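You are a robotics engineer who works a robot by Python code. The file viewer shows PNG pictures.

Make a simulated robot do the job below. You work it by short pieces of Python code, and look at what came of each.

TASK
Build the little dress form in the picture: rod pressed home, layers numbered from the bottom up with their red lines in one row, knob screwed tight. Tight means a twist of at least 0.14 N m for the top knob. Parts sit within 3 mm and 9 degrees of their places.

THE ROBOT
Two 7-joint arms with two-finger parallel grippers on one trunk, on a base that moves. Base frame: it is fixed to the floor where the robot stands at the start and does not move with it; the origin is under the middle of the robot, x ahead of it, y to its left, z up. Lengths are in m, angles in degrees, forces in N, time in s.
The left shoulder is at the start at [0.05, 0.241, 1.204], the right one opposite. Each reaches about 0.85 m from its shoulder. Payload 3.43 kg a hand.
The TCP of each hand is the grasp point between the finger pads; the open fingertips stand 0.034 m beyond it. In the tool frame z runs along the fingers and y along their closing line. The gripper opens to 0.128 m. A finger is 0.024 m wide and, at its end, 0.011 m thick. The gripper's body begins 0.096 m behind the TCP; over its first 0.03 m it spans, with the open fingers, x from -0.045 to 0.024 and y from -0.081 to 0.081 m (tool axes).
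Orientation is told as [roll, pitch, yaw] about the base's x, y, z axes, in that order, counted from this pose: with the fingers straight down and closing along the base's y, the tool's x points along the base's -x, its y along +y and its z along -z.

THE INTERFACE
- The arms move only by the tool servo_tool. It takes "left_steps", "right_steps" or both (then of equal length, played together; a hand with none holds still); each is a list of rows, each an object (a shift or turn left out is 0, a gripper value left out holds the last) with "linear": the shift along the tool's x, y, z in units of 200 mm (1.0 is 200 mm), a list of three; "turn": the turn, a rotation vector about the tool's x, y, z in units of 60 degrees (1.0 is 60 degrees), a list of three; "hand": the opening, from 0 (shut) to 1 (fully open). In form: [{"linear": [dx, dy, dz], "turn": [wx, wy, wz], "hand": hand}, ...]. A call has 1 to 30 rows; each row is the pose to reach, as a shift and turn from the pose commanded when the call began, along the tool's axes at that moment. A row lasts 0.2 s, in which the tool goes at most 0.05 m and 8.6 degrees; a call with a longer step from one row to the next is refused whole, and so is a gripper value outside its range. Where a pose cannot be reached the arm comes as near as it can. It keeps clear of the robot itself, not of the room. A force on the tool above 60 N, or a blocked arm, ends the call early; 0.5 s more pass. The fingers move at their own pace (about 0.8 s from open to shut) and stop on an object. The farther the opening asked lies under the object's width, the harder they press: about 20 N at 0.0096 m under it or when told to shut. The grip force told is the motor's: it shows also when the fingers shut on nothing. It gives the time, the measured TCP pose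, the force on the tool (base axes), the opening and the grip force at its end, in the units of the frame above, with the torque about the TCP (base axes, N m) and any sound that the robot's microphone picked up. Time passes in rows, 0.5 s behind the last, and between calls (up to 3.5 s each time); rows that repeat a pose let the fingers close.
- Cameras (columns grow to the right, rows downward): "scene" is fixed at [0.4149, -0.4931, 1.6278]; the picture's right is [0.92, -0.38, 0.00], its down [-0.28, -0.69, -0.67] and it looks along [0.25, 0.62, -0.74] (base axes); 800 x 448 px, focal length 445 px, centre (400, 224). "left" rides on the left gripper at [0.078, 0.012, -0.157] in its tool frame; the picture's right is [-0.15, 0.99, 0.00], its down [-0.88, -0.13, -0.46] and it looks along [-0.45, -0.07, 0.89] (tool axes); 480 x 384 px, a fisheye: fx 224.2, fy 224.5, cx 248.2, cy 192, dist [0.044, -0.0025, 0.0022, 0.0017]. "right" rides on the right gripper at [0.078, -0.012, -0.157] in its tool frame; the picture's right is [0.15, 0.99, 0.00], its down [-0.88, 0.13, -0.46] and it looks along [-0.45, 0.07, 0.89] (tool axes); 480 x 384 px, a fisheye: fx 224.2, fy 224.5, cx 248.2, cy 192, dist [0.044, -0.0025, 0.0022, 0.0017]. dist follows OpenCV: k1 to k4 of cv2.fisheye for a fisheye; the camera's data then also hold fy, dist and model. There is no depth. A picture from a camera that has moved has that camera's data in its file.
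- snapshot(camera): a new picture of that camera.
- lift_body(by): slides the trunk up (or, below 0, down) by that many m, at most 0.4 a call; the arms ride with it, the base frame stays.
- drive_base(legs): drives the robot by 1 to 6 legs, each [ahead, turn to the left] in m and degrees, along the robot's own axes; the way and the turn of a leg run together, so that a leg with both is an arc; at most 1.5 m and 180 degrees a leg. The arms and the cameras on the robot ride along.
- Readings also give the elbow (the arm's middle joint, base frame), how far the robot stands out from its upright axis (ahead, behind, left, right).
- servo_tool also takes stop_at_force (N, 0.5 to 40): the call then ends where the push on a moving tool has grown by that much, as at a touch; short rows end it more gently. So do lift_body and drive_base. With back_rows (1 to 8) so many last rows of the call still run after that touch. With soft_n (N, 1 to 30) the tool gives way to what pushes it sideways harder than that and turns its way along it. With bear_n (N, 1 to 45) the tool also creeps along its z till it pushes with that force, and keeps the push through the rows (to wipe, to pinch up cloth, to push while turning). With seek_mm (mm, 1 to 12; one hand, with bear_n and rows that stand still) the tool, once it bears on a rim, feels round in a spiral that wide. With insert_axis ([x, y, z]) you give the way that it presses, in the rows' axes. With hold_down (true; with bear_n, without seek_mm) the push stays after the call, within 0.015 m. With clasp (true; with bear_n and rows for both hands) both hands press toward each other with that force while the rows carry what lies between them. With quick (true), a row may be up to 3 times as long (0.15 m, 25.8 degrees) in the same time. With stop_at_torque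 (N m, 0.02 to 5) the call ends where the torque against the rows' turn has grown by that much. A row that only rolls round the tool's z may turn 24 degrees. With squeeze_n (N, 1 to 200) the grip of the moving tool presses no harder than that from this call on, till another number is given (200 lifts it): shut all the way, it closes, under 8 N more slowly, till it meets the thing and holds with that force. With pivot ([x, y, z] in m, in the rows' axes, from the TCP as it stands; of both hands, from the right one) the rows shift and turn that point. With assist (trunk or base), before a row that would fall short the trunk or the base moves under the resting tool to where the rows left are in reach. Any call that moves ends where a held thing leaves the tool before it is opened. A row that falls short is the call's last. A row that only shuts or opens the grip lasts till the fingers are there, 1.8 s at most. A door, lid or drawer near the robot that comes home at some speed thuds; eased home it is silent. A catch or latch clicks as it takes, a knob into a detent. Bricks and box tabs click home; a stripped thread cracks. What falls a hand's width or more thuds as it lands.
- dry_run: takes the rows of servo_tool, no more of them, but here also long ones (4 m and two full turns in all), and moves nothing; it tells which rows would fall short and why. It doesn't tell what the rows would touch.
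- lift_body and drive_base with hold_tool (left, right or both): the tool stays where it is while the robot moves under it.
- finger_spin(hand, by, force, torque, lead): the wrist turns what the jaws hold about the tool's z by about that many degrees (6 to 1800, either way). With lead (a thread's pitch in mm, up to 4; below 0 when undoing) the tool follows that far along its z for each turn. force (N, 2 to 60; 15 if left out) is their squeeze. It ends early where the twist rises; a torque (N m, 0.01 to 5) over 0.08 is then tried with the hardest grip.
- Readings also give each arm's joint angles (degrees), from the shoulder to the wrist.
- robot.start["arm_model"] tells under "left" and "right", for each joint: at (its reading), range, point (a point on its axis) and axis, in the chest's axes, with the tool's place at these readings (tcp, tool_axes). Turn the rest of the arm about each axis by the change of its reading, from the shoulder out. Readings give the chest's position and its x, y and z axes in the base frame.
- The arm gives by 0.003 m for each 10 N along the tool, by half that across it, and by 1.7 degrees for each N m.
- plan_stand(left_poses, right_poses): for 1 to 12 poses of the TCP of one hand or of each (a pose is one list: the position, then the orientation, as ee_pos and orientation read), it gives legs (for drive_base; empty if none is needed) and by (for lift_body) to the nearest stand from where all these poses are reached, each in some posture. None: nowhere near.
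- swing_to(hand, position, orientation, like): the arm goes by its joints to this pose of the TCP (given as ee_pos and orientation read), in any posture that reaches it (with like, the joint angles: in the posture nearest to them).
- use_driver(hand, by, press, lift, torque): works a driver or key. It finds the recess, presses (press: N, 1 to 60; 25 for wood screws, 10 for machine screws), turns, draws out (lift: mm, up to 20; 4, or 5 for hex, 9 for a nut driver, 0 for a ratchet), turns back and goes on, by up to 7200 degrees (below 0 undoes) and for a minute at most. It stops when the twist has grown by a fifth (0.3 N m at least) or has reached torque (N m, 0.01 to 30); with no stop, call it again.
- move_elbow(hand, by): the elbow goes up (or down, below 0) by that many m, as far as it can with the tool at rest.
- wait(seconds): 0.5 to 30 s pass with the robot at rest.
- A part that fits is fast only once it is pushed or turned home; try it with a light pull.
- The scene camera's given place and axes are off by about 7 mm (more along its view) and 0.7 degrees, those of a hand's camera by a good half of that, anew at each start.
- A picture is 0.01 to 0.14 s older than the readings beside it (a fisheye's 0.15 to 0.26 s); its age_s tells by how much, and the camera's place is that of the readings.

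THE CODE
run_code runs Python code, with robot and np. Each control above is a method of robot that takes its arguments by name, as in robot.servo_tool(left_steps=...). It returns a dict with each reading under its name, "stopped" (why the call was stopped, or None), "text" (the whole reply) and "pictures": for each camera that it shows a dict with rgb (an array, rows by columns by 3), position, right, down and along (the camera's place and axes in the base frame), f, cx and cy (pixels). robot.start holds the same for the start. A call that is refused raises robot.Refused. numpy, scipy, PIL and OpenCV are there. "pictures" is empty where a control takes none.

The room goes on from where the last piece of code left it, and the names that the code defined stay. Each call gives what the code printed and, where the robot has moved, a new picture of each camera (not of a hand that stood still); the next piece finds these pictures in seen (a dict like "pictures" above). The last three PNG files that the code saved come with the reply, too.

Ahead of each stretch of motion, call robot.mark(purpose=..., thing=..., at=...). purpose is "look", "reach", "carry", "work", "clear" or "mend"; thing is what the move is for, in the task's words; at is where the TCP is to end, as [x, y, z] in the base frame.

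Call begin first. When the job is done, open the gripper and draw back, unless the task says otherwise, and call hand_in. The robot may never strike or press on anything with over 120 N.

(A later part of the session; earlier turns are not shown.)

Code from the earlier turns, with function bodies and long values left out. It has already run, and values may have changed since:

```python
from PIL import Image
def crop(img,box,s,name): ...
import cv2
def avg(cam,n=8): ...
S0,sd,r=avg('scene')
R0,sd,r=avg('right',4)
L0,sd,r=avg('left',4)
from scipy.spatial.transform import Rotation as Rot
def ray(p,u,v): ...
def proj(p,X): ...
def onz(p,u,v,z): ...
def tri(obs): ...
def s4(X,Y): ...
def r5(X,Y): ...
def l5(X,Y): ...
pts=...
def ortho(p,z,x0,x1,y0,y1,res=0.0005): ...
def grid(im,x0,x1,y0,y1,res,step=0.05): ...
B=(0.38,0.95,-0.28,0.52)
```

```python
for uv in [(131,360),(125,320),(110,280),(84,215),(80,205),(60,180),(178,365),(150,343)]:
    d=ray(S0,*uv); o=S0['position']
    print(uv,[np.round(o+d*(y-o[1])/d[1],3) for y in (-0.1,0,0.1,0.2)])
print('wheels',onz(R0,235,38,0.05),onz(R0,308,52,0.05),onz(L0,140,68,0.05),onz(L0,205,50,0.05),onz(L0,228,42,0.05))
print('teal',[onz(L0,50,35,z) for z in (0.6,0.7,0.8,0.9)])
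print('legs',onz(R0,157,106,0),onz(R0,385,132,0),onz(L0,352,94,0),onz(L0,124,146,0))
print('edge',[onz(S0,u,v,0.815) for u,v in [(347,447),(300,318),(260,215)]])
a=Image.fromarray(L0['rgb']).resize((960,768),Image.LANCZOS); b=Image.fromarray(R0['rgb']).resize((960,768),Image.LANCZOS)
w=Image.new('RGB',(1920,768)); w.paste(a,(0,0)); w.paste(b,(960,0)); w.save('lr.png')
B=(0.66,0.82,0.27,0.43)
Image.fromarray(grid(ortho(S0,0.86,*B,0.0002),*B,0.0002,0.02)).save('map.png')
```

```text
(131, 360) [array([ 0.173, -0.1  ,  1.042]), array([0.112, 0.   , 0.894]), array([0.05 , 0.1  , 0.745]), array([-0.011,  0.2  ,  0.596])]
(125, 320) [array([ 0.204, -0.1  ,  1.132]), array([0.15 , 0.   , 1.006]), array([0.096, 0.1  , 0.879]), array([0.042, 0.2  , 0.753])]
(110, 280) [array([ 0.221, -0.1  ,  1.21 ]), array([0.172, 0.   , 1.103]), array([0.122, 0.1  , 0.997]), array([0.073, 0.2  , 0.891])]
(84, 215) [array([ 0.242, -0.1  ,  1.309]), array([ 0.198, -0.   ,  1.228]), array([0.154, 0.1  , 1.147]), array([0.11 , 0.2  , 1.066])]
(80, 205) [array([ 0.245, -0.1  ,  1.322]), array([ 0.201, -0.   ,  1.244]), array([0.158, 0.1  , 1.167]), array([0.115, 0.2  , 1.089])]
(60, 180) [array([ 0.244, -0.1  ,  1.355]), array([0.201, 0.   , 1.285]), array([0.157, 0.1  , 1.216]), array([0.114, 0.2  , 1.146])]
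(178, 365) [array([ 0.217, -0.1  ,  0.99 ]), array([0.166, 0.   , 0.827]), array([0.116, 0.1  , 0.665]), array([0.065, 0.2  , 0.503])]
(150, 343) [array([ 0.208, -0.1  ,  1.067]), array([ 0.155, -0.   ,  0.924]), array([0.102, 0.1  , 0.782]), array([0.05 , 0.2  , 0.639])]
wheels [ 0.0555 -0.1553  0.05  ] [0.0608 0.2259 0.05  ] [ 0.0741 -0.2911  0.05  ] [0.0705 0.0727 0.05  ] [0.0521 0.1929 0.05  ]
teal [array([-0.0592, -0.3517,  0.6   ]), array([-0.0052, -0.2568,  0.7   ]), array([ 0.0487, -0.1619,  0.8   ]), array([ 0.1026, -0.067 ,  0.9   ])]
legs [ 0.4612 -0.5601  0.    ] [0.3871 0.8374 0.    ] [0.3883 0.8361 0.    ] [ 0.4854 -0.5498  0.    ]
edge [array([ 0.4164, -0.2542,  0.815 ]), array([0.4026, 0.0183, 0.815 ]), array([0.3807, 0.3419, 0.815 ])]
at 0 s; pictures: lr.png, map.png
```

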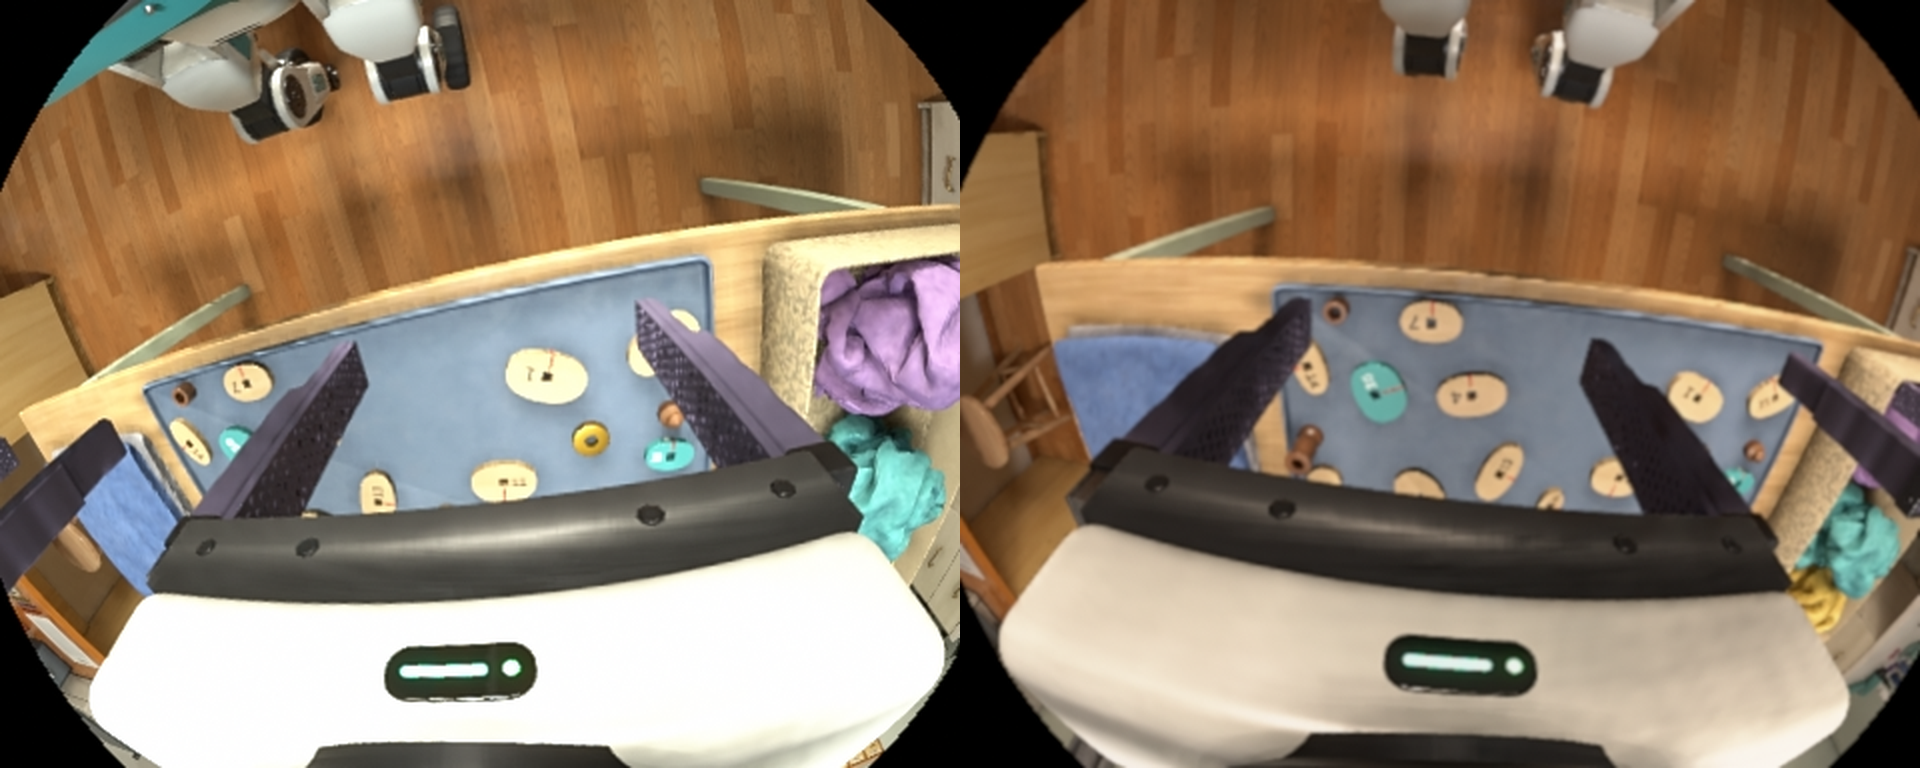

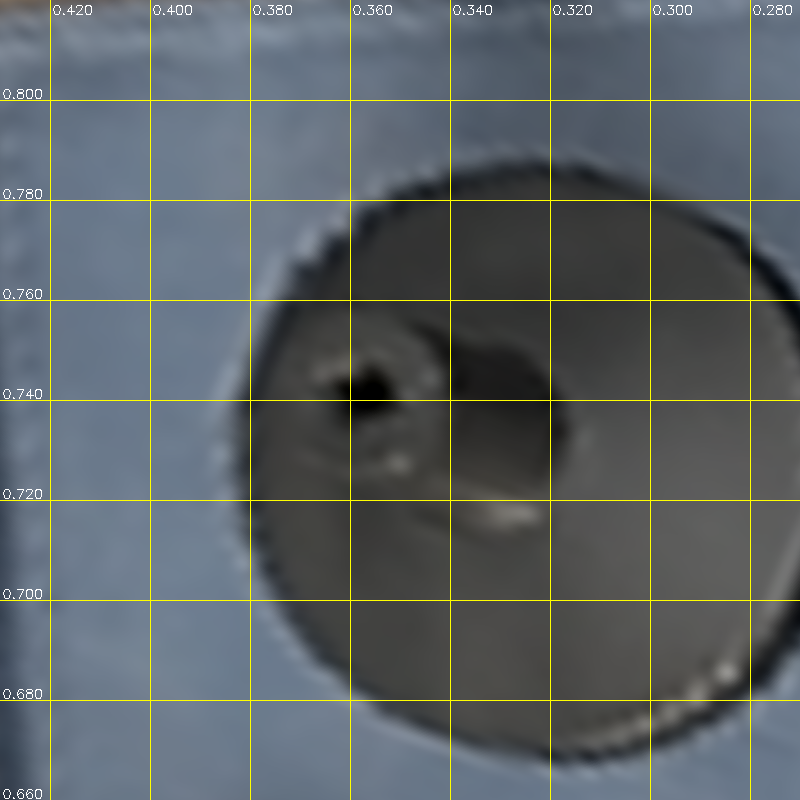

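```python
AM=robot.start['arm_model']
R0m=np.diag([-1.,1,-1])
def RT(h,t=0,roll=0): return Rot.from_euler('xyz',[roll,-t,h],degrees=True).as_matrix()@R0m
def rpy2R(o): return Rot.from_euler('xyz',o,degrees=True).as_matrix()@R0m
def R2rpy(R): return Rot.from_matrix(R@R0m.T).as_euler('xyz',degrees=True)
def rodr(a,t):
    K=np.array([[0,-a[2],a[1]],[a[2],0,-a[0]],[-a[1],a[0],0]]); return np.eye(3)+np.sin(t)*K+(1-np.cos(t))*K@K
class Arm:
    def __init__(s,side):
        m=AM[side]; s.q0=np.radians(m['at']); s.lim=np.radians(m['range']); s.pt=np.array(m['point']); s.ax=np.array(m['axis']); s.ax/=np.linalg.norm(s.ax,axis=1)[:,None]
        s.tcp=np.array(m['tcp']); s.Rt=Rot.from_matrix(np.array(m['tool_axes']).T).as_matrix()
    def fk(s,q):
        R=np.eye(3); t=np.zeros(3); P=[];A=[]
        for i in range(7):
            P.append(R@s.pt[i]+t); A.append(R@s.ax[i])
            Ri=rodr(s.ax[i],q[i]-s.q0[i]); t=R@(s.pt[i]-Ri@s.pt[i])+t; R=R@Ri
        return R@s.tcp+t,R@s.Rt,np.array(P),np.array(A)
AL=Arm('left'); AR=Arm('right')
# analytic-free scan: wrist point from j1..j4, wrist angles from the rest
def chest2(st,p,R):
    Rc=rodr(np.array([0,0,1.]),np.radians(st[2])); o=np.array([st[0],st[1],st[3]])
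    return Rc.T@(np.array(p)-o),Rc.T@R
def ik(arm,p,R,q,iters=60,null=0.15):
    q=q.copy(); mid=arm.lim.mean(1); half=(arm.lim[:,1]-arm.lim[:,0])/2
    for it in range(iters):
        x,Rx,P,A=arm.fk(q)
        e=np.r_[p-x,0.3*Rot.from_matrix(R@Rx.T).as_rotvec()]
        J=np.vstack([np.cross(A,x-P).T,0.3*A.T])
        Ji=J.T@np.linalg.inv(J@J.T+1e-4*np.eye(6))
        u=(q-mid)/half; g=-(u**7)*null if it<iters-8 else 0*u
        dq=Ji@e+(np.eye(7)-np.linalg.pinv(J)@J)@g
        m=np.abs(dq).max()
        if m>0.25: dq*=0.25/m
        q=np.clip(q+dq,arm.lim[:,0]+0.02,arm.lim[:,1]-0.02)
    x,Rx,P,A=arm.fk(q)
    err=np.linalg.norm(np.r_[p-x,0.3*Rot.from_matrix(R@Rx.T).as_rotvec()])
    return q,err,np.degrees(np.minimum(q-arm.lim[:,0],arm.lim[:,1]-q)).min(),P
x,Rx,P,A=AL.fk(np.zeros(7)); print(x,Rx,P,A,sep='\n')
ZM=0.818
def pose_tip(xy,z,h,t):   # TCP for which the fingertip point is at xy,z
    R=RT(h,t); return np.array([*xy,z])-R@np.array([0,0,0.03]),R
qs=np.radians([30,60,0,70,100,-80,20])
def test(st,xy,z,h,t,arm=AL):
    p,R=chest2(st,*pose_tip(xy,z,h,t)); best=None
    for q in (AL.q0,qs):
        q=q.copy(); q[6]=np.clip(np.radians(h-st[2]+25),-2.8,2.8)
        r=ik(arm,p,R,q,40)
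        sc=r[2] if r[1]<0.002 else -r[1]*1000
        if best is None or sc>best[0]: best=(sc,r[0],r[3])
    return best
import time
t0=time.time()
for st in [(0.18,0,0,1.2),(0.18,-0.02,-12,1.2)]:
    print(st)
    for t in (0,15,28):
        print(' tilt',t,[(h,int(test(st,(0.74,0.355),1.125,h,t)[0])) for h in range(-160,141,30)])
print(time.time()-t0)
```

```text
[ 0.05    0.2412 -0.8459]
[[-1.      0.     -0.0001]
 [ 0.      1.     -0.0001]
 [ 0.0001 -0.0001 -1.    ]]
[[ 0.05    0.1768  0.    ]
 [ 0.05    0.2412  0.    ]
 [ 0.05    0.2412 -0.093 ]
 [ 0.07    0.2411 -0.31  ]
 [ 0.05    0.2412 -0.406 ]
 [ 0.0499  0.2412 -0.6099]
 [ 0.05    0.2412 -0.6649]]
[[ 0.     -1.      0.    ]
 [ 1.      0.     -0.0001]
 [ 0.0001  0.0001  1.    ]
 [-0.     -1.      0.    ]
 [ 0.0001  0.      1.    ]
 [ 0.     -1.      0.0001]
 [ 0.0001  0.0001  1.    ]]
(0.18, 0, 0, 1.2)
 tilt 0 [(-160, 7), (-130, 7), (-100, 7), (-70, 7), (-40, 7), (-10, 7), (20, 7), (50, 7), (80, 7), (110, 8), (140, 8)]
 tilt 15 [(-160, -54), (-130, -27), (-100, 4), (-70, 10), (-40, 14), (-10, 14), (20, 13), (50, 11), (80, 9), (110, 5), (140, -8)]
 tilt 28 [(-160, -135), (-130, -102), (-100, -11), (-70, 14), (-40, 25), (-10, 23), (20, 15), (50, 12), (80, 9), (110, 2), (140, -68)]
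(0.18, -0.02, -12, 1.2)
 tilt 0 [(-160, 18), (-130, 19), (-100, 19), (-70, 19), (-40, 19), (-10, 19), (20, 19), (50, 19), (80, 19), (110, 18), (140, 15)]
 tilt 15 [(-160, 3), (-130, 8), (-100, 15), (-70, 23), (-40, 28), (-10, 30), (20, 27), (50, 21), (80, 15), (110, 10), (140, 6)]
 tilt 28 [(-160, -128), (-130, -67), (-100, 9), (-70, 25), (-40, 31), (-10, 31), (20, 34), (50, 20), (80, 11), (110, 3), (140, -21)]
2.3109054565429688
at 0 s; pictures: none, as the robot has not moved
```

```python
def wrap(a): return (a+180)%360-180
LAY={1:(0.495,0.281,162),2:(0.788,-0.057,8),3:(0.689,-0.033,-53),4:(0.532,0.008,-167),5:(0.699,-0.16,-103),6:(0.618,0.417,169),7:(0.454,-0.048,180),8:(0.775,0.097,110),9:(0.771,0.184,67),10:(0.546,-0.099,115),11:(0.623,0.22,-4),12:(0.476,0.405,-145),13:(0.637,0.061,76),14:(0.523,-0.179,-71),15:(0.68,0.141,80)}
def sc2(st,xy,z,h,t):
    s,q,P=test(st,xy,z,h,t); w=P[5]
    return int(s),np.round(w[:2],2)
for st in [(0.17,-0.02,-10,1.2),(0.17,-0.03,-18,1.2)]:
    print(st)
    for k,(x,y,r) in LAY.items():
        t=26 if k<=7 else 0
        print(k,' | '.join('%+d h=%d %s %s'%(o,wrap(r+o),*sc2(st,(x,y),ZM+0.005,wrap(r+o),t)) for o in (0,90,180,-90)))
    print('rod',[(h,t,sc2(st,(0.822,0),ZM+0.005,h,t)[0]) for h,t in [(-87,0),(-87,20),(-87,40),(93,0),(93,-20),(93,-40)]])
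    print('stem',[(h,t,sc2(st,(0.616,-0.183),ZM+0.045,h,t)[0]) for h,t in [(-30,30),(-45,45),(-60,45),(-45,60)]])
    print('neck',sc2(st,(0.454,-0.15),ZM+0.01,-60,0))
```

```text
(0.17, -0.02, -10, 1.2)
1 +0 h=162 -81 [0.35 0.38] | +90 h=-108 27 [0.28 0.47] | +180 h=-18 -32 [0.15 0.38] | -90 h=72 2 [0.25 0.24]
2 +0 h=8 28 [0.5  0.03] | +90 h=98 -58 [ 0.59 -0.01] | +180 h=-172 -76 [0.63 0.13] | -90 h=-82 38 [0.58 0.18]
3 +0 h=-53 36 [0.43 0.16] | +90 h=37 12 [ 0.43 -0.01] | +180 h=127 -4 [ 0.59 -0.  ] | -90 h=-143 21 [0.59 0.16]
4 +0 h=-167 22 [0.46 0.14] | +90 h=-77 13 [0.31 0.2 ] | +180 h=13 3 [0.24 0.04] | -90 h=103 -132 [ 0.39 -0.02]
5 +0 h=-103 29 [0.55 0.07] | +90 h=-13 25 [ 0.43 -0.04] | +180 h=77 -196 [ 0.59 -0.  ] | -90 h=167 -186 [0.6 0. ]
6 +0 h=169 -27 [0.49 0.51] | +90 h=-101 26 [0.37 0.62] | +180 h=-11 29 [0.25 0.51] | -90 h=79 19 [0.36 0.39]
7 +0 h=-180 23 [0.4  0.04] | +90 h=-90 10 [0.26 0.14] | +180 h=0 -52 [0.17 0.  ] | -90 h=90 -164 [ 0.29 -0.1 ]
8 +0 h=110 18 [0.58 0.22] | +90 h=-160 24 [0.58 0.22] | +180 h=-70 23 [0.58 0.22] | -90 h=20 23 [0.58 0.22]
9 +0 h=67 23 [0.56 0.31] | +90 h=157 1 [0.56 0.31] | +180 h=-113 23 [0.56 0.31] | -90 h=-23 23 [0.56 0.31]
10 +0 h=115 -77 [ 0.38 -0.01] | +90 h=-155 22 [ 0.38 -0.01] | +180 h=-65 22 [ 0.38 -0.01] | -90 h=25 21 [ 0.38 -0.01]
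11 +0 h=-4 23 [0.4  0.32] | +90 h=86 21 [0.4  0.32] | +180 h=176 -44 [0.4  0.32] | -90 h=-94 23 [0.4  0.32]
12 +0 h=-145 17 [0.23 0.47] | +90 h=-55 17 [0.23 0.47] | +180 h=35 17 [0.23 0.47] | -90 h=125 15 [0.23 0.47]
13 +0 h=76 18 [0.45 0.16] | +90 h=166 -68 [0.45 0.18] | +180 h=-104 22 [0.45 0.16] | -90 h=-14 22 [0.45 0.16]
14 +0 h=-71 19 [ 0.38 -0.1 ] | +90 h=19 19 [ 0.38 -0.1 ] | +180 h=109 -35 [ 0.38 -0.09] | -90 h=-161 19 [ 0.38 -0.1 ]
15 +0 h=80 20 [0.47 0.25] | +90 h=170 -26 [0.47 0.25] | +180 h=-100 22 [0.47 0.25] | -90 h=-10 22 [0.47 0.25]
rod [(-87, 0, 16), (-87, 20, 34), (-87, 40, 39), (93, 0, 16), (93, -20, 34), (93, -40, 39)]
stem [(-30, 30, 22), (-45, 45, 31), (-60, 45, 32), (-45, 60, 29)]
neck (21, array([ 0.3 , -0.08]))
(0.17, -0.03, -18, 1.2)
1 +0 h=162 -55 [0.31 0.41] | +90 h=-108 19 [0.21 0.51] | +180 h=-18 -34 [0.09 0.41] | -90 h=72 -23 [0.22 0.29]
2 +0 h=8 24 [0.49 0.11] | +90 h=98 -26 [0.62 0.07] | +180 h=-172 -50 [0.65 0.22] | -90 h=-82 38 [0.54 0.27]
3 +0 h=-53 32 [0.4  0.22] | +90 h=37 11 [0.43 0.06] | +180 h=127 -45 [0.59 0.09] | -90 h=-143 22 [0.56 0.25]
4 +0 h=-167 22 [0.43 0.21] | +90 h=-77 7 [0.27 0.25] | +180 h=13 2 [0.23 0.09] | -90 h=103 -154 [0.42 0.19]
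5 +0 h=-103 35 [0.53 0.16] | +90 h=-13 23 [0.43 0.03] | +180 h=77 -30 [ 0.57 -0.05] | -90 h=167 -173 [0.62 0.06]
6 +0 h=169 2 [0.4  0.58] | +90 h=-101 24 [0.27 0.68] | +180 h=-11 28 [0.17 0.55] | -90 h=79 27 [0.3  0.45]
7 +0 h=-180 23 [0.39 0.11] | +90 h=-90 3 [0.24 0.18] | +180 h=0 -93 [0.16 0.03] | -90 h=90 -217 [ 0.29 -0.05]
8 +0 h=110 17 [0.54 0.31] | +90 h=-160 24 [0.54 0.31] | +180 h=-70 23 [0.54 0.31] | -90 h=20 23 [0.54 0.31]
9 +0 h=67 23 [0.51 0.39] | +90 h=157 -26 [0.51 0.39] | +180 h=-113 24 [0.51 0.39] | -90 h=-23 24 [0.51 0.39]
10 +0 h=115 -99 [0.38 0.05] | +90 h=-155 21 [0.38 0.05] | +180 h=-65 21 [0.38 0.05] | -90 h=25 20 [0.38 0.05]
11 +0 h=-4 26 [0.35 0.38] | +90 h=86 26 [0.35 0.38] | +180 h=176 -60 [0.32 0.41] | -90 h=-94 26 [0.35 0.38]
12 +0 h=-145 13 [0.16 0.51] | +90 h=-55 13 [0.16 0.51] | +180 h=35 13 [0.16 0.51] | -90 h=125 11 [0.16 0.51]
13 +0 h=76 17 [0.42 0.23] | +90 h=166 -82 [0.41 0.25] | +180 h=-104 21 [0.42 0.23] | -90 h=-14 21 [0.42 0.23]
14 +0 h=-71 22 [ 0.38 -0.03] | +90 h=19 20 [ 0.38 -0.03] | +180 h=109 -61 [ 0.38 -0.03] | -90 h=-161 22 [ 0.38 -0.03]
15 +0 h=80 21 [0.43 0.32] | +90 h=170 -19 [0.43 0.32] | +180 h=-100 23 [0.43 0.32] | -90 h=-10 23 [0.43 0.32]
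rod [(-87, 0, 24), (-87, 20, 33), (-87, 40, 39), (93, 0, 23), (93, -20, 32), (93, -40, 39)]
stem [(-30, 30, 19), (-45, 45, 23), (-60, 45, 24), (-45, 60, 21)]
neck (21, array([ 0.31, -0.03]))
at 0 s; pictures: none, as the robot has not moved
```

```python
def PP(xy,z,h,t):
    p,R=pose_tip(xy,z,h,t); return [*map(float,p),*map(float,R2rpy(R))]
poses=[PP((0.822,0),ZM+0.008,93,-38),PP((0.616,-0.183),ZM+0.045,-45,45),PP((0.495,0.281),ZM+0.008,-108,26),PP((0.788,-0.057),ZM+0.008,8,26),PP((0.689,-0.033),ZM+0.008,37,26),PP((0.454,-0.048),ZM+0.008,-90,15),PP((0.775,0.097),ZM+0.008,20,0),PP((0.523,-0.179),ZM+0.008,19,0),PP((0.454,-0.15),ZM+0.008,-60,0),PP((0.74,0.355),1.135,23,0),PP((0.74,0.355),1.135,-67,26),PP((0.699,-0.16),ZM+0.008,-13,26)]
r=robot.plan_stand(left_poses=poses); print(r['text'])
```

```text
legs: [[0.0, 45.0], [0.2121, 0.0], [0.0, -105.0]]
by: 0.0
at 0 s; pictures: scene
```

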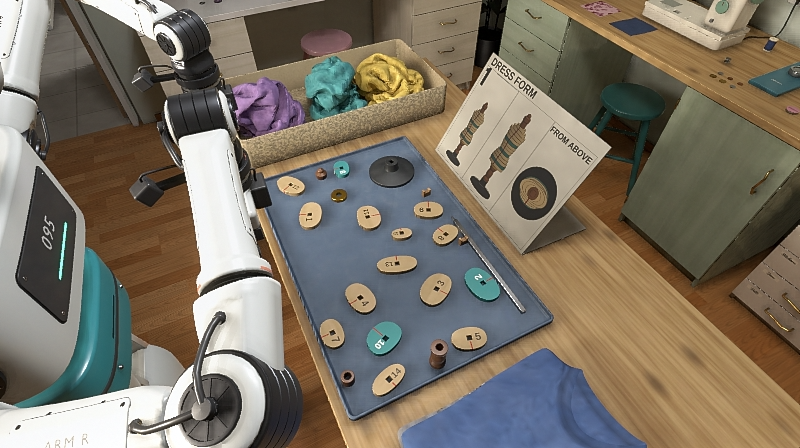

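```python
LAST=dict(robot.start)
def cur(side,r=None):
    r=r or LAST
    return np.array(r[side+'_ee_pos']),rpy2R(r[side+'_orientation'])
def row(p0,R0_,p,R,hand=None):
    d={'linear':[float(a) for a in R0_.T@(np.array(p)-p0)/0.2],'turn':[float(a) for a in np.degrees(Rot.from_matrix(R0_.T@R).as_rotvec())/60]}
    if hand is not None: d['hand']=float(hand)
    return d
def emu(st,wps,rpark=True):
    p0,R0_=cur('left'); rows=[]
    for p,R in wps:
        pc,Rc=chest2((st[0],st[1],st[2],0),p,R); rows.append(row(p0,R0_,pc,Rc))
    pr,Rr=cur('right')
    rr=[row(pr,Rr,[0.25,-0.47,1.08],RT(-45))]*len(rows)
    try: return robot.dry_run(left_steps=rows,right_steps=rr)['text']
    except robot.Refused as e: return 'REF '+str(e)
st=(0.165,-0.014,-10)
TOP=(0.74,0.355)
def W(xy,z,h,t): return pose_tip(xy,z,h,t)
print(emu(st,[W((0.571,0.159),1.055,-10,0),W((0.75,0.05),0.95,60,-20),W((0.822,0),ZM+0.008,93,-38),W((0.822,0),0.95,93,-38),W(TOP,1.05,23,52),W(TOP,0.975,23,52),W((0.62,0.2),1.0,0,50),W((0.616,-0.183),ZM+0.045,-45,45),W((0.616,-0.1),1.0,-45,45),W(TOP,1.16,-20,45),W(TOP,0.9,-20,45)]))
```

```text
left hand would fall short: row 2, 3, 4, 5, 7, 8, 9 (row 2: joint 1, 2 at its end (1 is at the shoulder); short by 0.054 m and 16.0 degrees; another posture of the arm reaches the last pose; with assist the robot looks for a place from which the rows are in reach)
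at 0 s; pictures: scene
```

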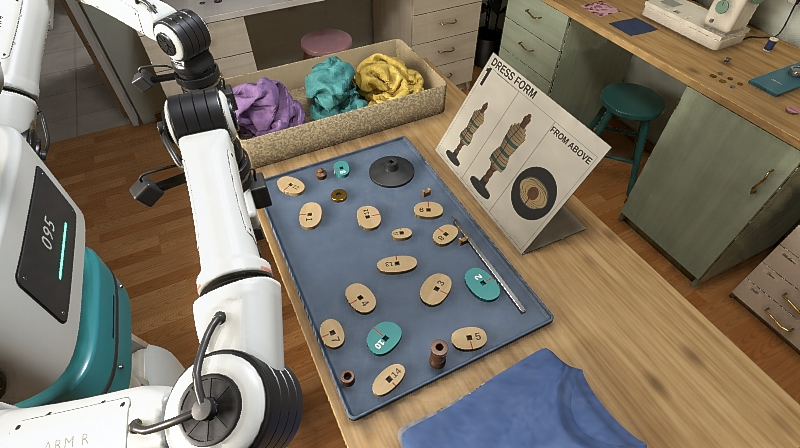

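```python
pe=np.array([0.53,0.17,1.04]); Re=RT(90,-25)
pc,Rc=chest2((0,0,0,1.203),pe,Re)
for qi in ([95,25,-75,80,100,-90,110],[120,35,-110,80,120,-80,110],[70,20,-50,80,90,-90,110]):
    q,err,mg,P=ik(AL,pc,Rc,np.radians(qi),60,0.0); print(np.degrees(q).round(0),err,mg,P[3])
    for s in np.linspace(0,1,7):
        x,Rx,P,A=AL.fk(AL.q0+(q-AL.q0)*s); print('   ',np.round(x+[0,0,1.203],3),np.round(Rx[:,2],2),np.round(P[3]+[0,0,1.203],2))
```

```text
[ 86.  43. -75.  83. 105. -86. 130.] 3.270950694322804e-16 28.97046055608358 [ 0.2892  0.439  -0.0108]
    [0.365 0.246 1.085] [-0. -0. -1.] [0.17 0.47 1.38]
    [0.391 0.345 1.11 ] [ 0.13 -0.12 -0.98] [0.1  0.52 1.34]
    [0.4   0.4   1.093] [ 0.22 -0.29 -0.93] [0.06 0.54 1.27]
    [0.424 0.394 1.054] [ 0.24 -0.46 -0.85] [0.08 0.55 1.19]
    [0.464 0.332 1.025] [ 0.16 -0.59 -0.79] [0.14 0.53 1.14]
    [0.502 0.244 1.022] [ 0.05 -0.59 -0.81] [0.22 0.49 1.14]
    [0.53 0.17 1.04] [-0.   -0.42 -0.91] [0.29 0.44 1.19]
[ 110.   42. -112.   83.  127.  -70.  122.] 1.468991666324782e-16 35.44120387455873 [0.2803 0.4354 0.0756]
    [0.365 0.246 1.085] [-0. -0. -1.] [0.17 0.47 1.38]
    [0.386 0.343 1.104] [ 0.12 -0.19 -0.97] [0.09 0.52 1.34]
    [0.397 0.381 1.081] [ 0.22 -0.42 -0.88] [0.05 0.55 1.26]
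    [0.428 0.347 1.044] [ 0.22 -0.63 -0.74] [0.08 0.55 1.19]
    [0.466 0.265 1.025] [ 0.1  -0.74 -0.67] [0.16 0.53 1.16]
    [0.495 0.188 1.024] [-0.02 -0.67 -0.74] [0.24 0.49 1.19]
    [0.53 0.17 1.04] [-0.   -0.42 -0.91] [0.28 0.44 1.28]
[  71.   37.  -49.   83.   90. -100.  132.] 2.527383444910101e-16 15.283460367806706 [ 0.2972  0.4147 -0.0725]
    [0.365 0.246 1.085] [-0. -0. -1.] [0.17 0.47 1.38]
    [0.394 0.347 1.113] [ 0.14 -0.09 -0.99] [0.1  0.52 1.33]
    [0.401 0.411 1.098] [ 0.23 -0.22 -0.95] [0.07 0.55 1.26]
    [0.421 0.416 1.057] [ 0.24 -0.38 -0.89] [0.08 0.55 1.18]
    [0.46  0.362 1.022] [ 0.18 -0.51 -0.84] [0.14 0.53 1.12]
    [0.502 0.27  1.016] [ 0.07 -0.54 -0.84] [0.22 0.48 1.1 ]
    [0.53 0.17 1.04] [-0.   -0.42 -0.91] [0.3  0.41 1.13]
at 0 s; pictures: none, as the robot has not moved
```

```python
LOG=[]
def note(r,tag=''):
    global LAST
    LAST=r; LOG.append((tag,{k:v for k,v in r.items() if k!='pictures'}))
    return r
def brief(r,side='left'):
    print('t',r['time'],'stop',r['stopped'],'pos',r[side+'_ee_pos'],'ori',r[side+'_orientation'],'F',r[side+'_ft_force'],'M',r[side+'_moment'],'w',r[side+'_width'],'gf',r[side+'_gripper_force'],'q',r[side+'_joint angles'])
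    known=('time','left_','right_','trunk','robot x','stands','chest')
    ex=[l for l in r['text'].split('\n') if not l.startswith(known)]
    if ex: print('   ',ex)
robot.mark(purpose='reach',thing='rod',at=[0.53,0.17,1.04])
r=note(robot.swing_to(hand='left',position=[0.53,0.17,1.04],orientation=[float(a) for a in R2rpy(RT(90,-25))],like=[97,42,-90,83,114,-79,126]))
print(r['text'])
```

```text
time: 4.7
left_ee_pos: [0.5294, 0.1693, 1.0397]
left_orientation: [0.1, 25.1, 90.2]
left_ft_force: [-0.1, -0.9, -1.0]
left_moment: [-0.01, 0.0, 0.01]
left_width: 0.128
left_gripper_force: 0.0
left_joint angles: [94.5, 44.1, -87.6, 83.0, 112.0, -80.1, 128.6]
left_elbow: [0.2839, 0.4412, 1.2249]
right_ee_pos: [0.37, -0.0411, 1.115]
right_orientation: [0.0, 0.0, 0.0]
right_ft_force: [0.5, 0.0, 0.2]
right_moment: [0.02, 0.0, -0.01]
right_width: 0.128
right_gripper_force: 0.1
right_joint angles: [101.7, 20.1, -75.2, 104.4, -74.2, 105.0, -92.1]
right_elbow: [0.3408, -0.3295, 1.2694]
trunk travel left (down, up): [-0.375, 0.026]
robot x, y, heading: [0.0013, 0.0006, -0.2]
stands out: [0.611, 0.28, 0.506, 0.389]
chest position: [0.0006, 0.0005, 1.2028]
chest axes: [[1.0, 0.0, 0.0001], [0.0, 1.0, 0.0001], [-0.0001, -0.0001, 1.0]]
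at 5 s; pictures: scene, left
```

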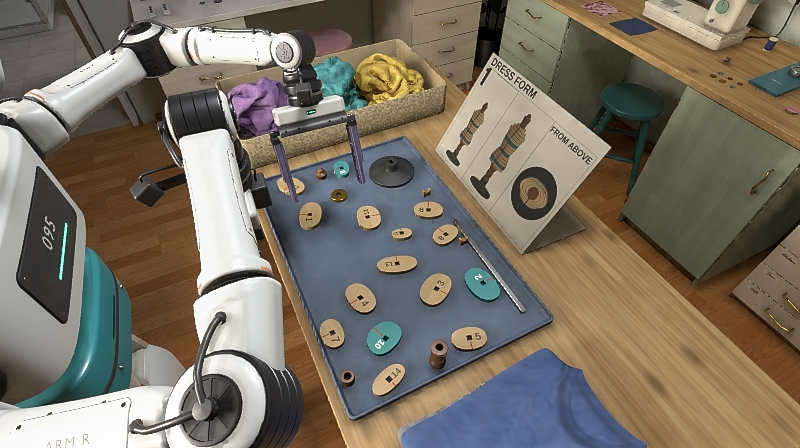

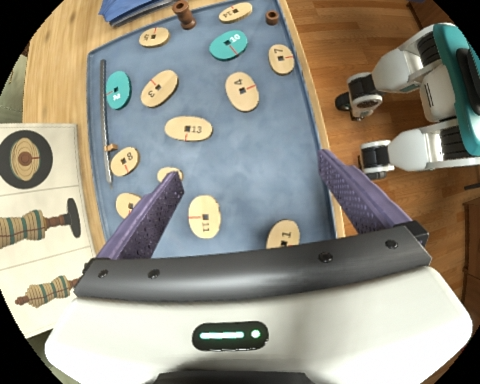

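```python
L1,sd,r_=avg('left',6); VIEWS=[L0,L1]
print({k:v for k,v in L1.items() if k!='rgb'})
st=(0.165,-0.014,-10)
ROD=[W((0.73,0.055),1.02,80,-25),W((0.822,0),ZM+0.008,93,-38),W((0.822,0),0.95,93,-38),W(TOP,1.05,23,52),W(TOP,0.975,23,52),W((0.62,0.2),1.0,0,50),W((0.616,-0.183),ZM+0.045,-45,45),W((0.616,-0.1),1.0,-45,45),W(TOP,1.16,-20,45),W(TOP,0.9,-20,45)]
print(emu(st,ROD))
def cyc(k,o,t,Rf=-67,hk=None,hp=None):
    x,y,r=LAY[k]; hk=wrap(r+o) if hk is None else hk; hp=wrap(Rf+o) if hp is None else hp
    return [W((x,y),ZM+0.1,hk,t),W((x,y),ZM+0.008,hk,t),W((x,y),ZM+0.12,hk,t),W((0.68,0.28),1.14,(hk+3*hp)/4,t),W(TOP,1.135,hp,t),W(TOP,0.925+0.01*k,hp,t),W((0.66,0.3),1.05,hp,t)]
for k,o,t in [(1,90,26),(2,0,26),(3,90,26),(4,90,26),(5,90,26),(6,90,26),(7,90,26),(8,-90,0),(9,-90,0),(10,90,0),(11,90,0),(12,90,0),(13,-90,0),(14,90,0),(15,-90,0)]:
    print(k,emu(st,[W((0.66,0.3),1.05,23,26)]+cyc(k,o,t)))
crop(L1['rgb'],(0,0,340,340),4,'l.png')
```

```text
{'position': array([0.5184, 0.1666, 1.2143]), 'right': array([-0.9899,  0.1282, -0.0604]), 'down': array([0.1259, 0.9912, 0.0397]), 'along': array([ 0.0649,  0.0318, -0.9974]), 'f': 224.2, 'cx': 248.2, 'cy': 192.0, 'fy': 224.5, 'dist': array([ 0.044 , -0.0025,  0.0022,  0.0017]), 'model': 'fisheye', 'age_s': 0.185}
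left hand would fall short: row 6, 7 (row 6: joint 4 at its end (1 is at the shoulder); short by 0.09 m and 11.0 degrees; another posture of the arm reaches the last pose; with assist the robot looks for a place from which the rows are in reach)
1 left hand would fall short: row 2, 3, 4, 5 (row 2: joint 3, 7 at its end (1 is at the shoulder); short by 0.103 m and 121.0 degrees; another posture of the arm reaches the last pose; with assist the robot looks for a place from which the rows are in reach)
2 every row is in reach
3 every row is in reach
4 every row is in reach
5 every row is in reach
6 left hand would fall short: row 2, 3, 4, 5 (row 2: joint 3, 7 at its end (1 is at the shoulder); short by 0.078 m and 101.0 degrees; another posture of the arm reaches the last pose; with assist the robot looks for a place from which the rows are in reach)
7 left hand would fall short: row 2 (row 2: joint 4 at its end (1 is at the shoulder); short by 0.164 m and 48.0 degrees; another posture of the arm reaches the last pose; with assist the robot looks for a place from which the rows are in reach)
8 left hand would fall short: row 5, 6, 7, 8 (row 5: joint 3, 7 at its end (1 is at the shoulder); short by 0.134 m and 107.0 degrees; another posture of the arm reaches the last pose; with assist the robot looks for a place from which the rows are in reach)
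9 left hand would fall short: row 5, 6, 7, 8 (row 5: joint 3, 7 at its end (1 is at the shoulder); short by 0.085 m and 92.0 degrees; another posture of the arm reaches the last pose; with assist the robot looks for a place from which the rows are in reach)
10 left hand would fall short: row 2, 3, 4, 5 (row 2: joint 3, 7 at its end (1 is at the shoulder); short by 0.24 m and 105.0 degrees; another posture of the arm reaches the last pose; with assist the robot looks for a place from which the rows are in reach)
11 every row is in reach
12 every row is in reach
13 left hand would fall short: row 5, 6, 7, 8 (row 5: joint 3, 7 at its end (1 is at the shoulder); short by 0.125 m and 107.0 degrees; another posture of the arm reaches the last pose; with assist the robot looks for a place from which the rows are in reach)
14 every row is in reach
15 left hand would fall short: row 5, 6, 7, 8 (row 5: joint 3, 7 at its end (1 is at the shoulder); short by 0.099 m and 102.0 degrees; another posture of the arm reaches the last pose; with assist the robot looks for a place from which the rows are in reach)
at 5 s; pictures: scene, l.png
```

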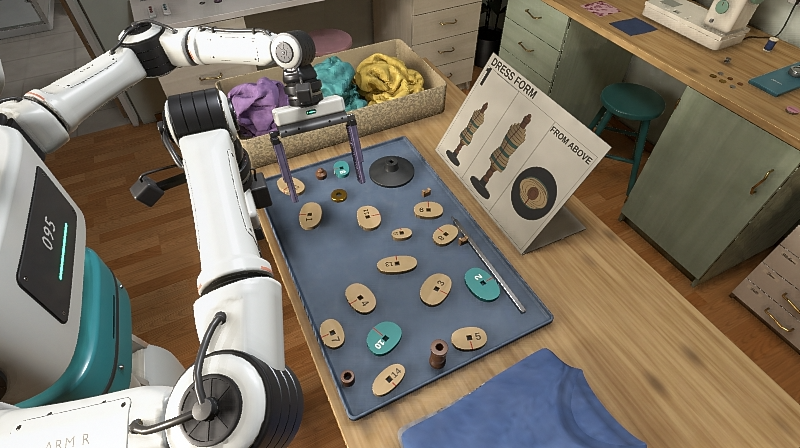

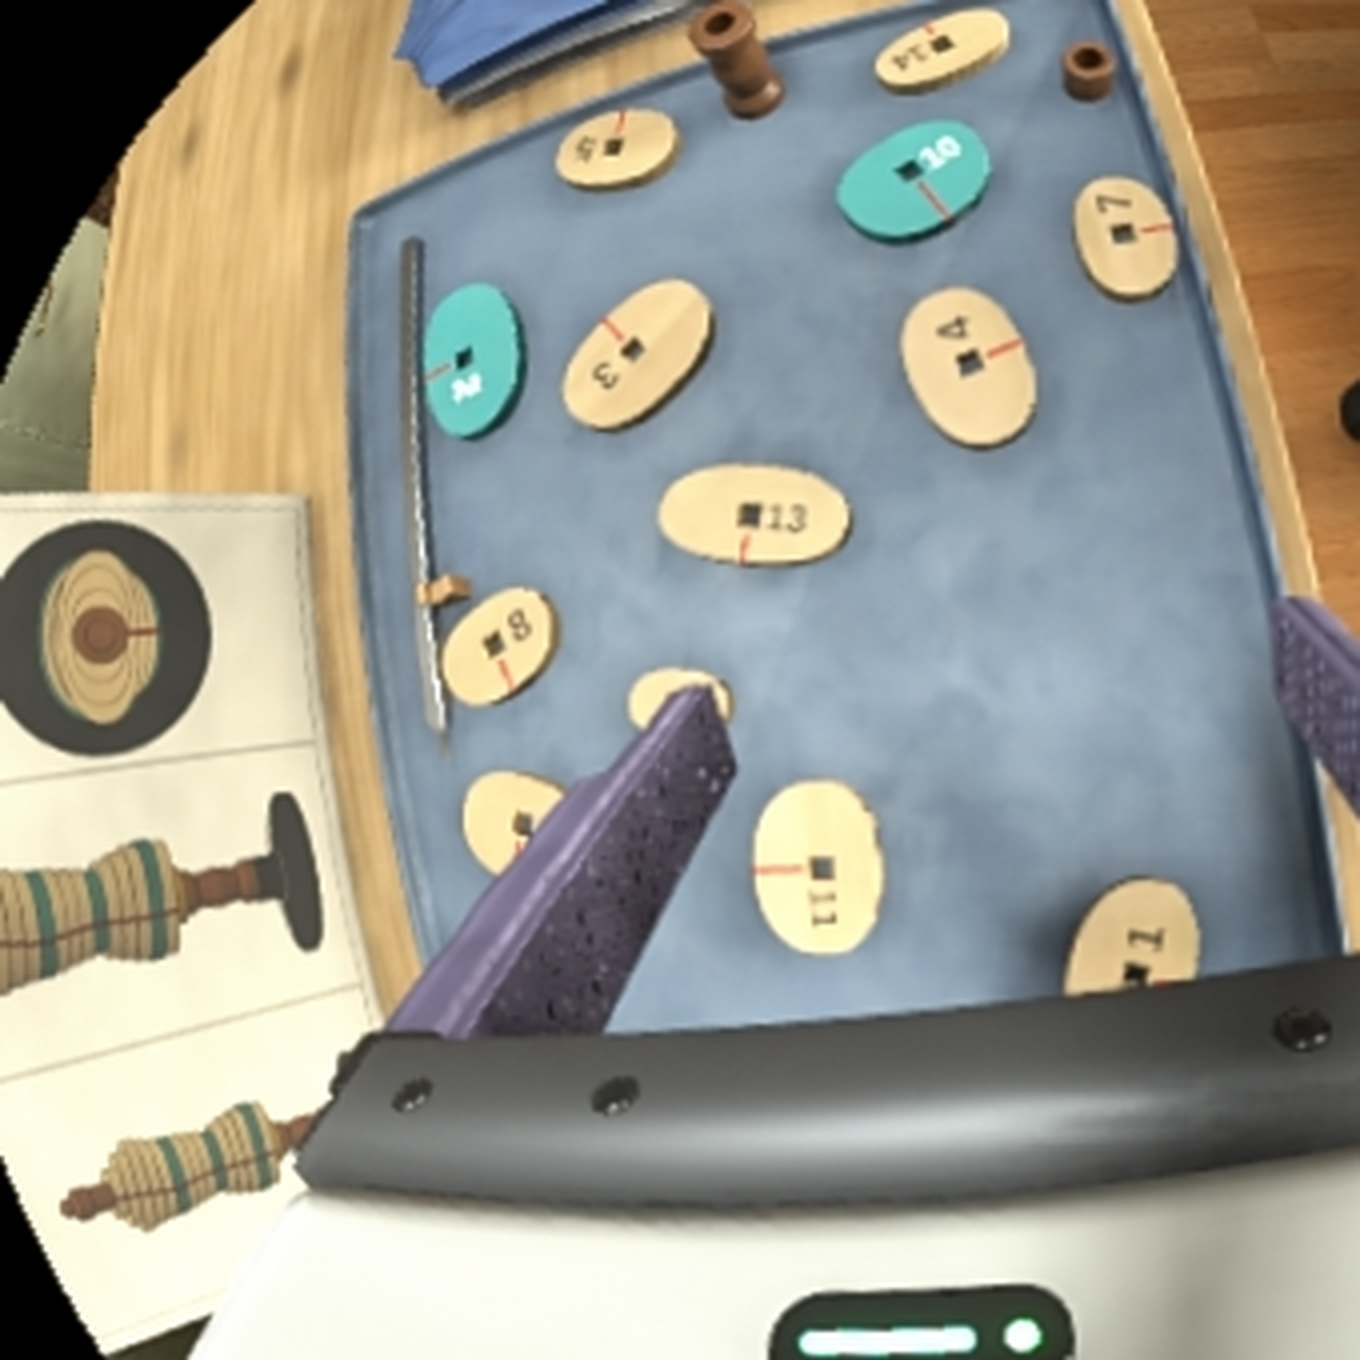

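```python
def rows_for(p0,R0_,wps,hands=None):
    rows=[]; prev=np.zeros(3)
    for i,(p,R) in enumerate(wps):
        v=Rot.from_matrix(R0_.T@R).as_rotvec(); n=np.linalg.norm(v)
        if n>1e-6:
            c=[v+2*np.pi*k*v/n for k in (-1,0,1)]; v=min(c,key=lambda a:np.linalg.norm(a-prev))
        prev=v
        d={'linear':[float(a) for a in R0_.T@(np.array(p)-p0)/0.2],'turn':[float(a) for a in np.degrees(v)/60]}
        if hands is not None and hands[i] is not None: d['hand']=float(np.clip(hands[i],0,1))
        rows.append(d)
    return rows
def emu(st,wps):
    p0,R0_=cur('left')
    rows=rows_for(p0,R0_,[chest2((st[0],st[1],st[2],0),p,R) for p,R in wps])
    pr,Rr=cur('right')
    rr=[row(pr,Rr,[0.25,-0.47,1.08],RT(-45))]*len(rows)
    try: return robot.dry_run(left_steps=rows,right_steps=rr)['text']
    except robot.Refused as e: return 'REF '+str(e)
st=(0.155,-0.0135,-10)
ROD=[W((0.73,0.055),1.02,80,-25),W((0.822,0),ZM+0.008,93,-38),W((0.822,0),0.95,93,-38),W(TOP,1.05,23,52),W(TOP,0.975,23,52),W((0.7,0.2),1.0,0,45),W((0.616,-0.183),ZM+0.045,-45,45),W((0.616,-0.1),1.0,-45,45),W(TOP,1.16,-20,45),W(TOP,0.9,-20,45)]
print(emu(st,ROD))
def cyc(xy,hk,hp,t,zp):
    x,y=xy
    return [W((0.7,0.3),1.05,23,t),W(((x+0.7)/2,(y+0.25)/2),1.0,(2*hk+23)/3,t),W((x,y),ZM+0.06,hk,t),W((x,y),ZM+0.008,hk,t),W((x,y),ZM+0.06,hk,t),W(((x+0.7)/2,(y+0.25)/2),1.03,(2*hk+hp)/3,t),W(TOP,1.135,hp,t),W(TOP,zp,hp,t),W((0.68,0.3),1.05,hp,t)]
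for k,o,t in [(1,90,26),(2,0,26),(4,90,26),(6,90,24),(7,90,22),(7,90,0),(8,-90,0),(9,-90,0),(10,90,0),(13,-90,0),(14,90,0),(15,-90,0)]:
    x,y,r_=LAY[k]; print(k,emu(st,cyc((x,y),wrap(r_+o),wrap(-67+o),t,0.925+0.01*k)))
print('neck',emu(st,cyc((0.454,-0.15),-60,-20,0,1.08)))
print('knob',emu(st,cyc((0.56,0.41),-70,-20,0,1.11)))
print('brass',emu(st,cyc((0.58,0.32),-50,-20,28,0.92)))
```

```text
every row is in reach
1 every row is in reach
2 every row is in reach
4 every row is in reach
6 every row is in reach
7 every row is in reach
7 every row is in reach
8 every row is in reach
9 every row is in reach
10 every row is in reach
13 every row is in reach
14 every row is in reach
15 every row is in reach
neck every row is in reach
knob every row is in reach
brass every row is in reach
at 5 s; pictures: scene
```

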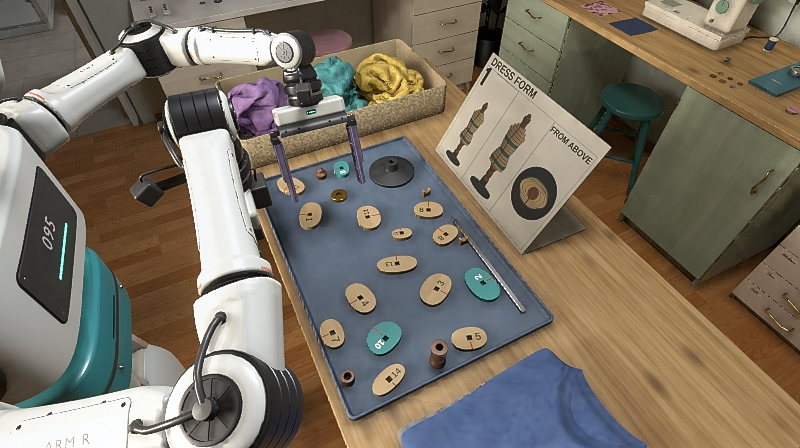

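```python
robot.mark(purpose='reach',thing='rod',at=[0.706,0.062,1.04])
r=note(robot.drive_base(legs=[[0.155,-10]]))
print(r['text'])
```

```text
time: 6.4
left_ee_pos: [0.7061, 0.0592, 1.0405]
left_orientation: [0.1, 25.1, 80.1]
left_ft_force: [-0.6, 0.4, 0.7]
left_moment: [0.04, -0.01, 0.01]
left_width: 0.128
left_gripper_force: 0.0
left_joint angles: [94.3, 44.0, -87.5, 82.9, 111.9, -80.1, 128.5]
left_elbow: [0.5131, 0.372, 1.2219]
right_ee_pos: [0.5118, -0.1215, 1.117]
right_orientation: [0.0, 0.0, -10.3]
right_ft_force: [0.2, -0.9, 0.1]
right_moment: [-0.01, -0.01, 0.02]
right_width: 0.128
right_gripper_force: 0.0
right_joint angles: [101.6, 20.1, -75.3, 104.6, -74.2, 105.0, -92.0]
right_elbow: [0.4313, -0.3969, 1.2683]
trunk travel left (down, up): [-0.375, 0.026]
robot x, y, heading: [0.1577, -0.0152, -10.1]
stands out: [0.612, 0.28, 0.505, 0.389]
chest position: [0.155, -0.014, 1.2029]
chest axes: [[0.9842, -0.1772, -0.0005], [0.1772, 0.9842, 0.0001], [0.0004, -0.0002, 1.0]]
at 6 s; pictures: scene, right, left
```

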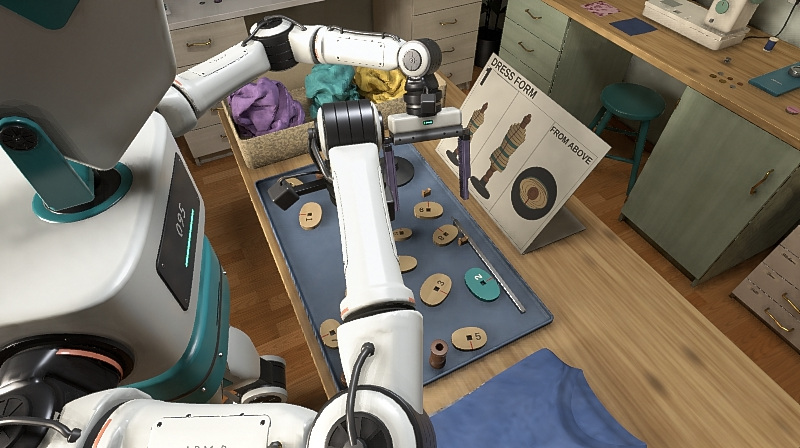

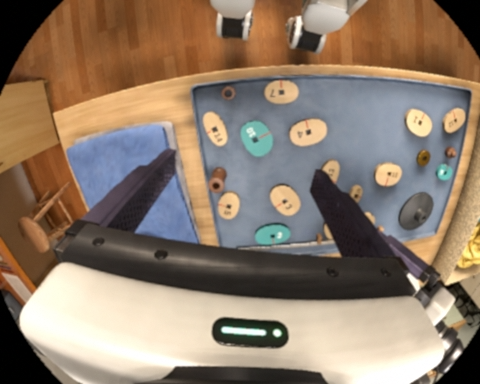

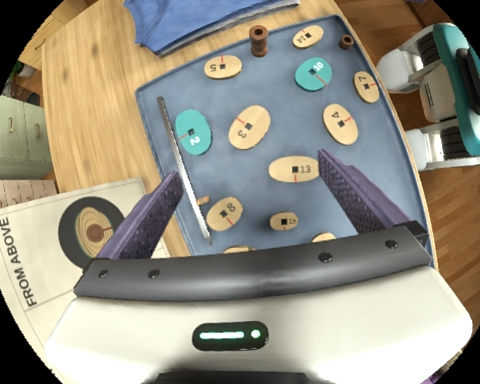

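```python
from scipy.optimize import least_squares
from scipy import ndimage as ndi
L2,sd,r_=avg('left',6); R1,sd,r_=avg('right',6)
def hole_px(p,uv,rad=None,search=4):
    img=p['rgb'].astype(float); g=img[...,1]
    u,v=uv; H_,W_=g.shape
    if not(8<u<W_-8 and 8<v<H_-8): return None
    gs=ndi.gaussian_filter(g,1.2)
    i0,j0=int(v),int(u)
    win=gs[i0-search:i0+search+1,j0-search:j0+search+1]; a,b=np.unravel_index(win.argmin(),win.shape)
    ci,cj=i0-search+a,j0-search+b
    n=int(rad*2.2)+2; S=6
    if ci-n<0 or cj-n<0 or ci+n+1>H_ or cj+n+1>W_: return None
    w=g[ci-n:ci+n+1,cj-n:cj+n+1]; up=cv2.resize(w,None,fx=S,fy=S,interpolation=cv2.INTER_CUBIC)
    bg=np.percentile(w,60); lo=gs[ci,cj]
    if bg-lo<35: return None
    m=up<(bg+lo)/2+0.05*(bg-lo)
    k=max(3,int(rad*S*0.9))|1
    m=cv2.morphologyEx(m.astype(np.uint8),cv2.MORPH_OPEN,cv2.getStructuringElement(cv2.MORPH_ELLIPSE,(k,k)))
    lab,nl=ndi.label(m); l=lab[n*S+S//2,n*S+S//2]
    if l==0: return None
    mm=lab==l; area=mm.sum()/S/S
    if mm[0].any() or mm[-1].any() or mm[:,0].any() or mm[:,-1].any(): return None
    yy,xx=np.nonzero(mm)
    return np.array([cj-n+(xx.mean()+0.5)/S,ci-n+(yy.mean()+0.5)/S]),area
def hrad(p,X):
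    a=proj(p,X); return 0.5*np.sqrt(abs(np.cross(proj(p,X+[0.01,0,0])-a,proj(p,X+[0,0.01,0])-a)))
LM={k:np.array([v[0]+0.001,v[1]-0.004,0.828]) for k,v in LAY.items()}
V={'S0':('s',S0),'L0':('l',L0),'L1':('l',L1),'L2':('l',L2),'R0':('r',R0),'R1':('r',R1)}
vis={'S0':list(range(1,16)),'L0':[7,14,1,13,11,6],'L1':[5,14,10,7,2,3,4,13,8,11,9],'L2':[5,14,10,7,2,3,4,13,8,15],'R0':[7,14,10,4,13,1,11,12],'R1':[7,14,10,4,5,3,2,1,11,12,6]}
OBS=[]
tiles=[]
for n,(c,p) in V.items():
    for k in vis[n]:
        X=LM[k] if c!='s' else np.array([LAY[k][0],LAY[k][1],0.83])
        uv=proj(p,X); h=hole_px(p,uv,hrad(p,X))
        if h is None: print('miss',n,k); continue
        OBS.append((n,k,h[0]))
        u,v=h[0]; M=np.array([[8,0,60-8*(u-0.5)],[0,8,60-8*(v-0.5)]]); t=cv2.warpAffine(p['rgb'],M,(120,120),flags=cv2.INTER_CUBIC)
        cv2.drawMarker(t,(60,60),(255,0,0),0,10,1); cv2.putText(t,'%s %s'%(n,k),(2,12),0,0.45,(0,0,255),1); tiles.append(t)
def sheet(tiles,nc,name):
    tiles=list(tiles)
    while len(tiles)%nc: tiles.append(np.zeros_like(tiles[0]))
    Image.fromarray(np.vstack([np.hstack(tiles[i:i+nc]) for i in range(0,len(tiles),nc)])).save(name)
sheet(tiles,11,'t.png')
```

```text
miss L0 14
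miss L1 9
miss R0 11
miss R1 6
at 6 s; pictures: t.png
```

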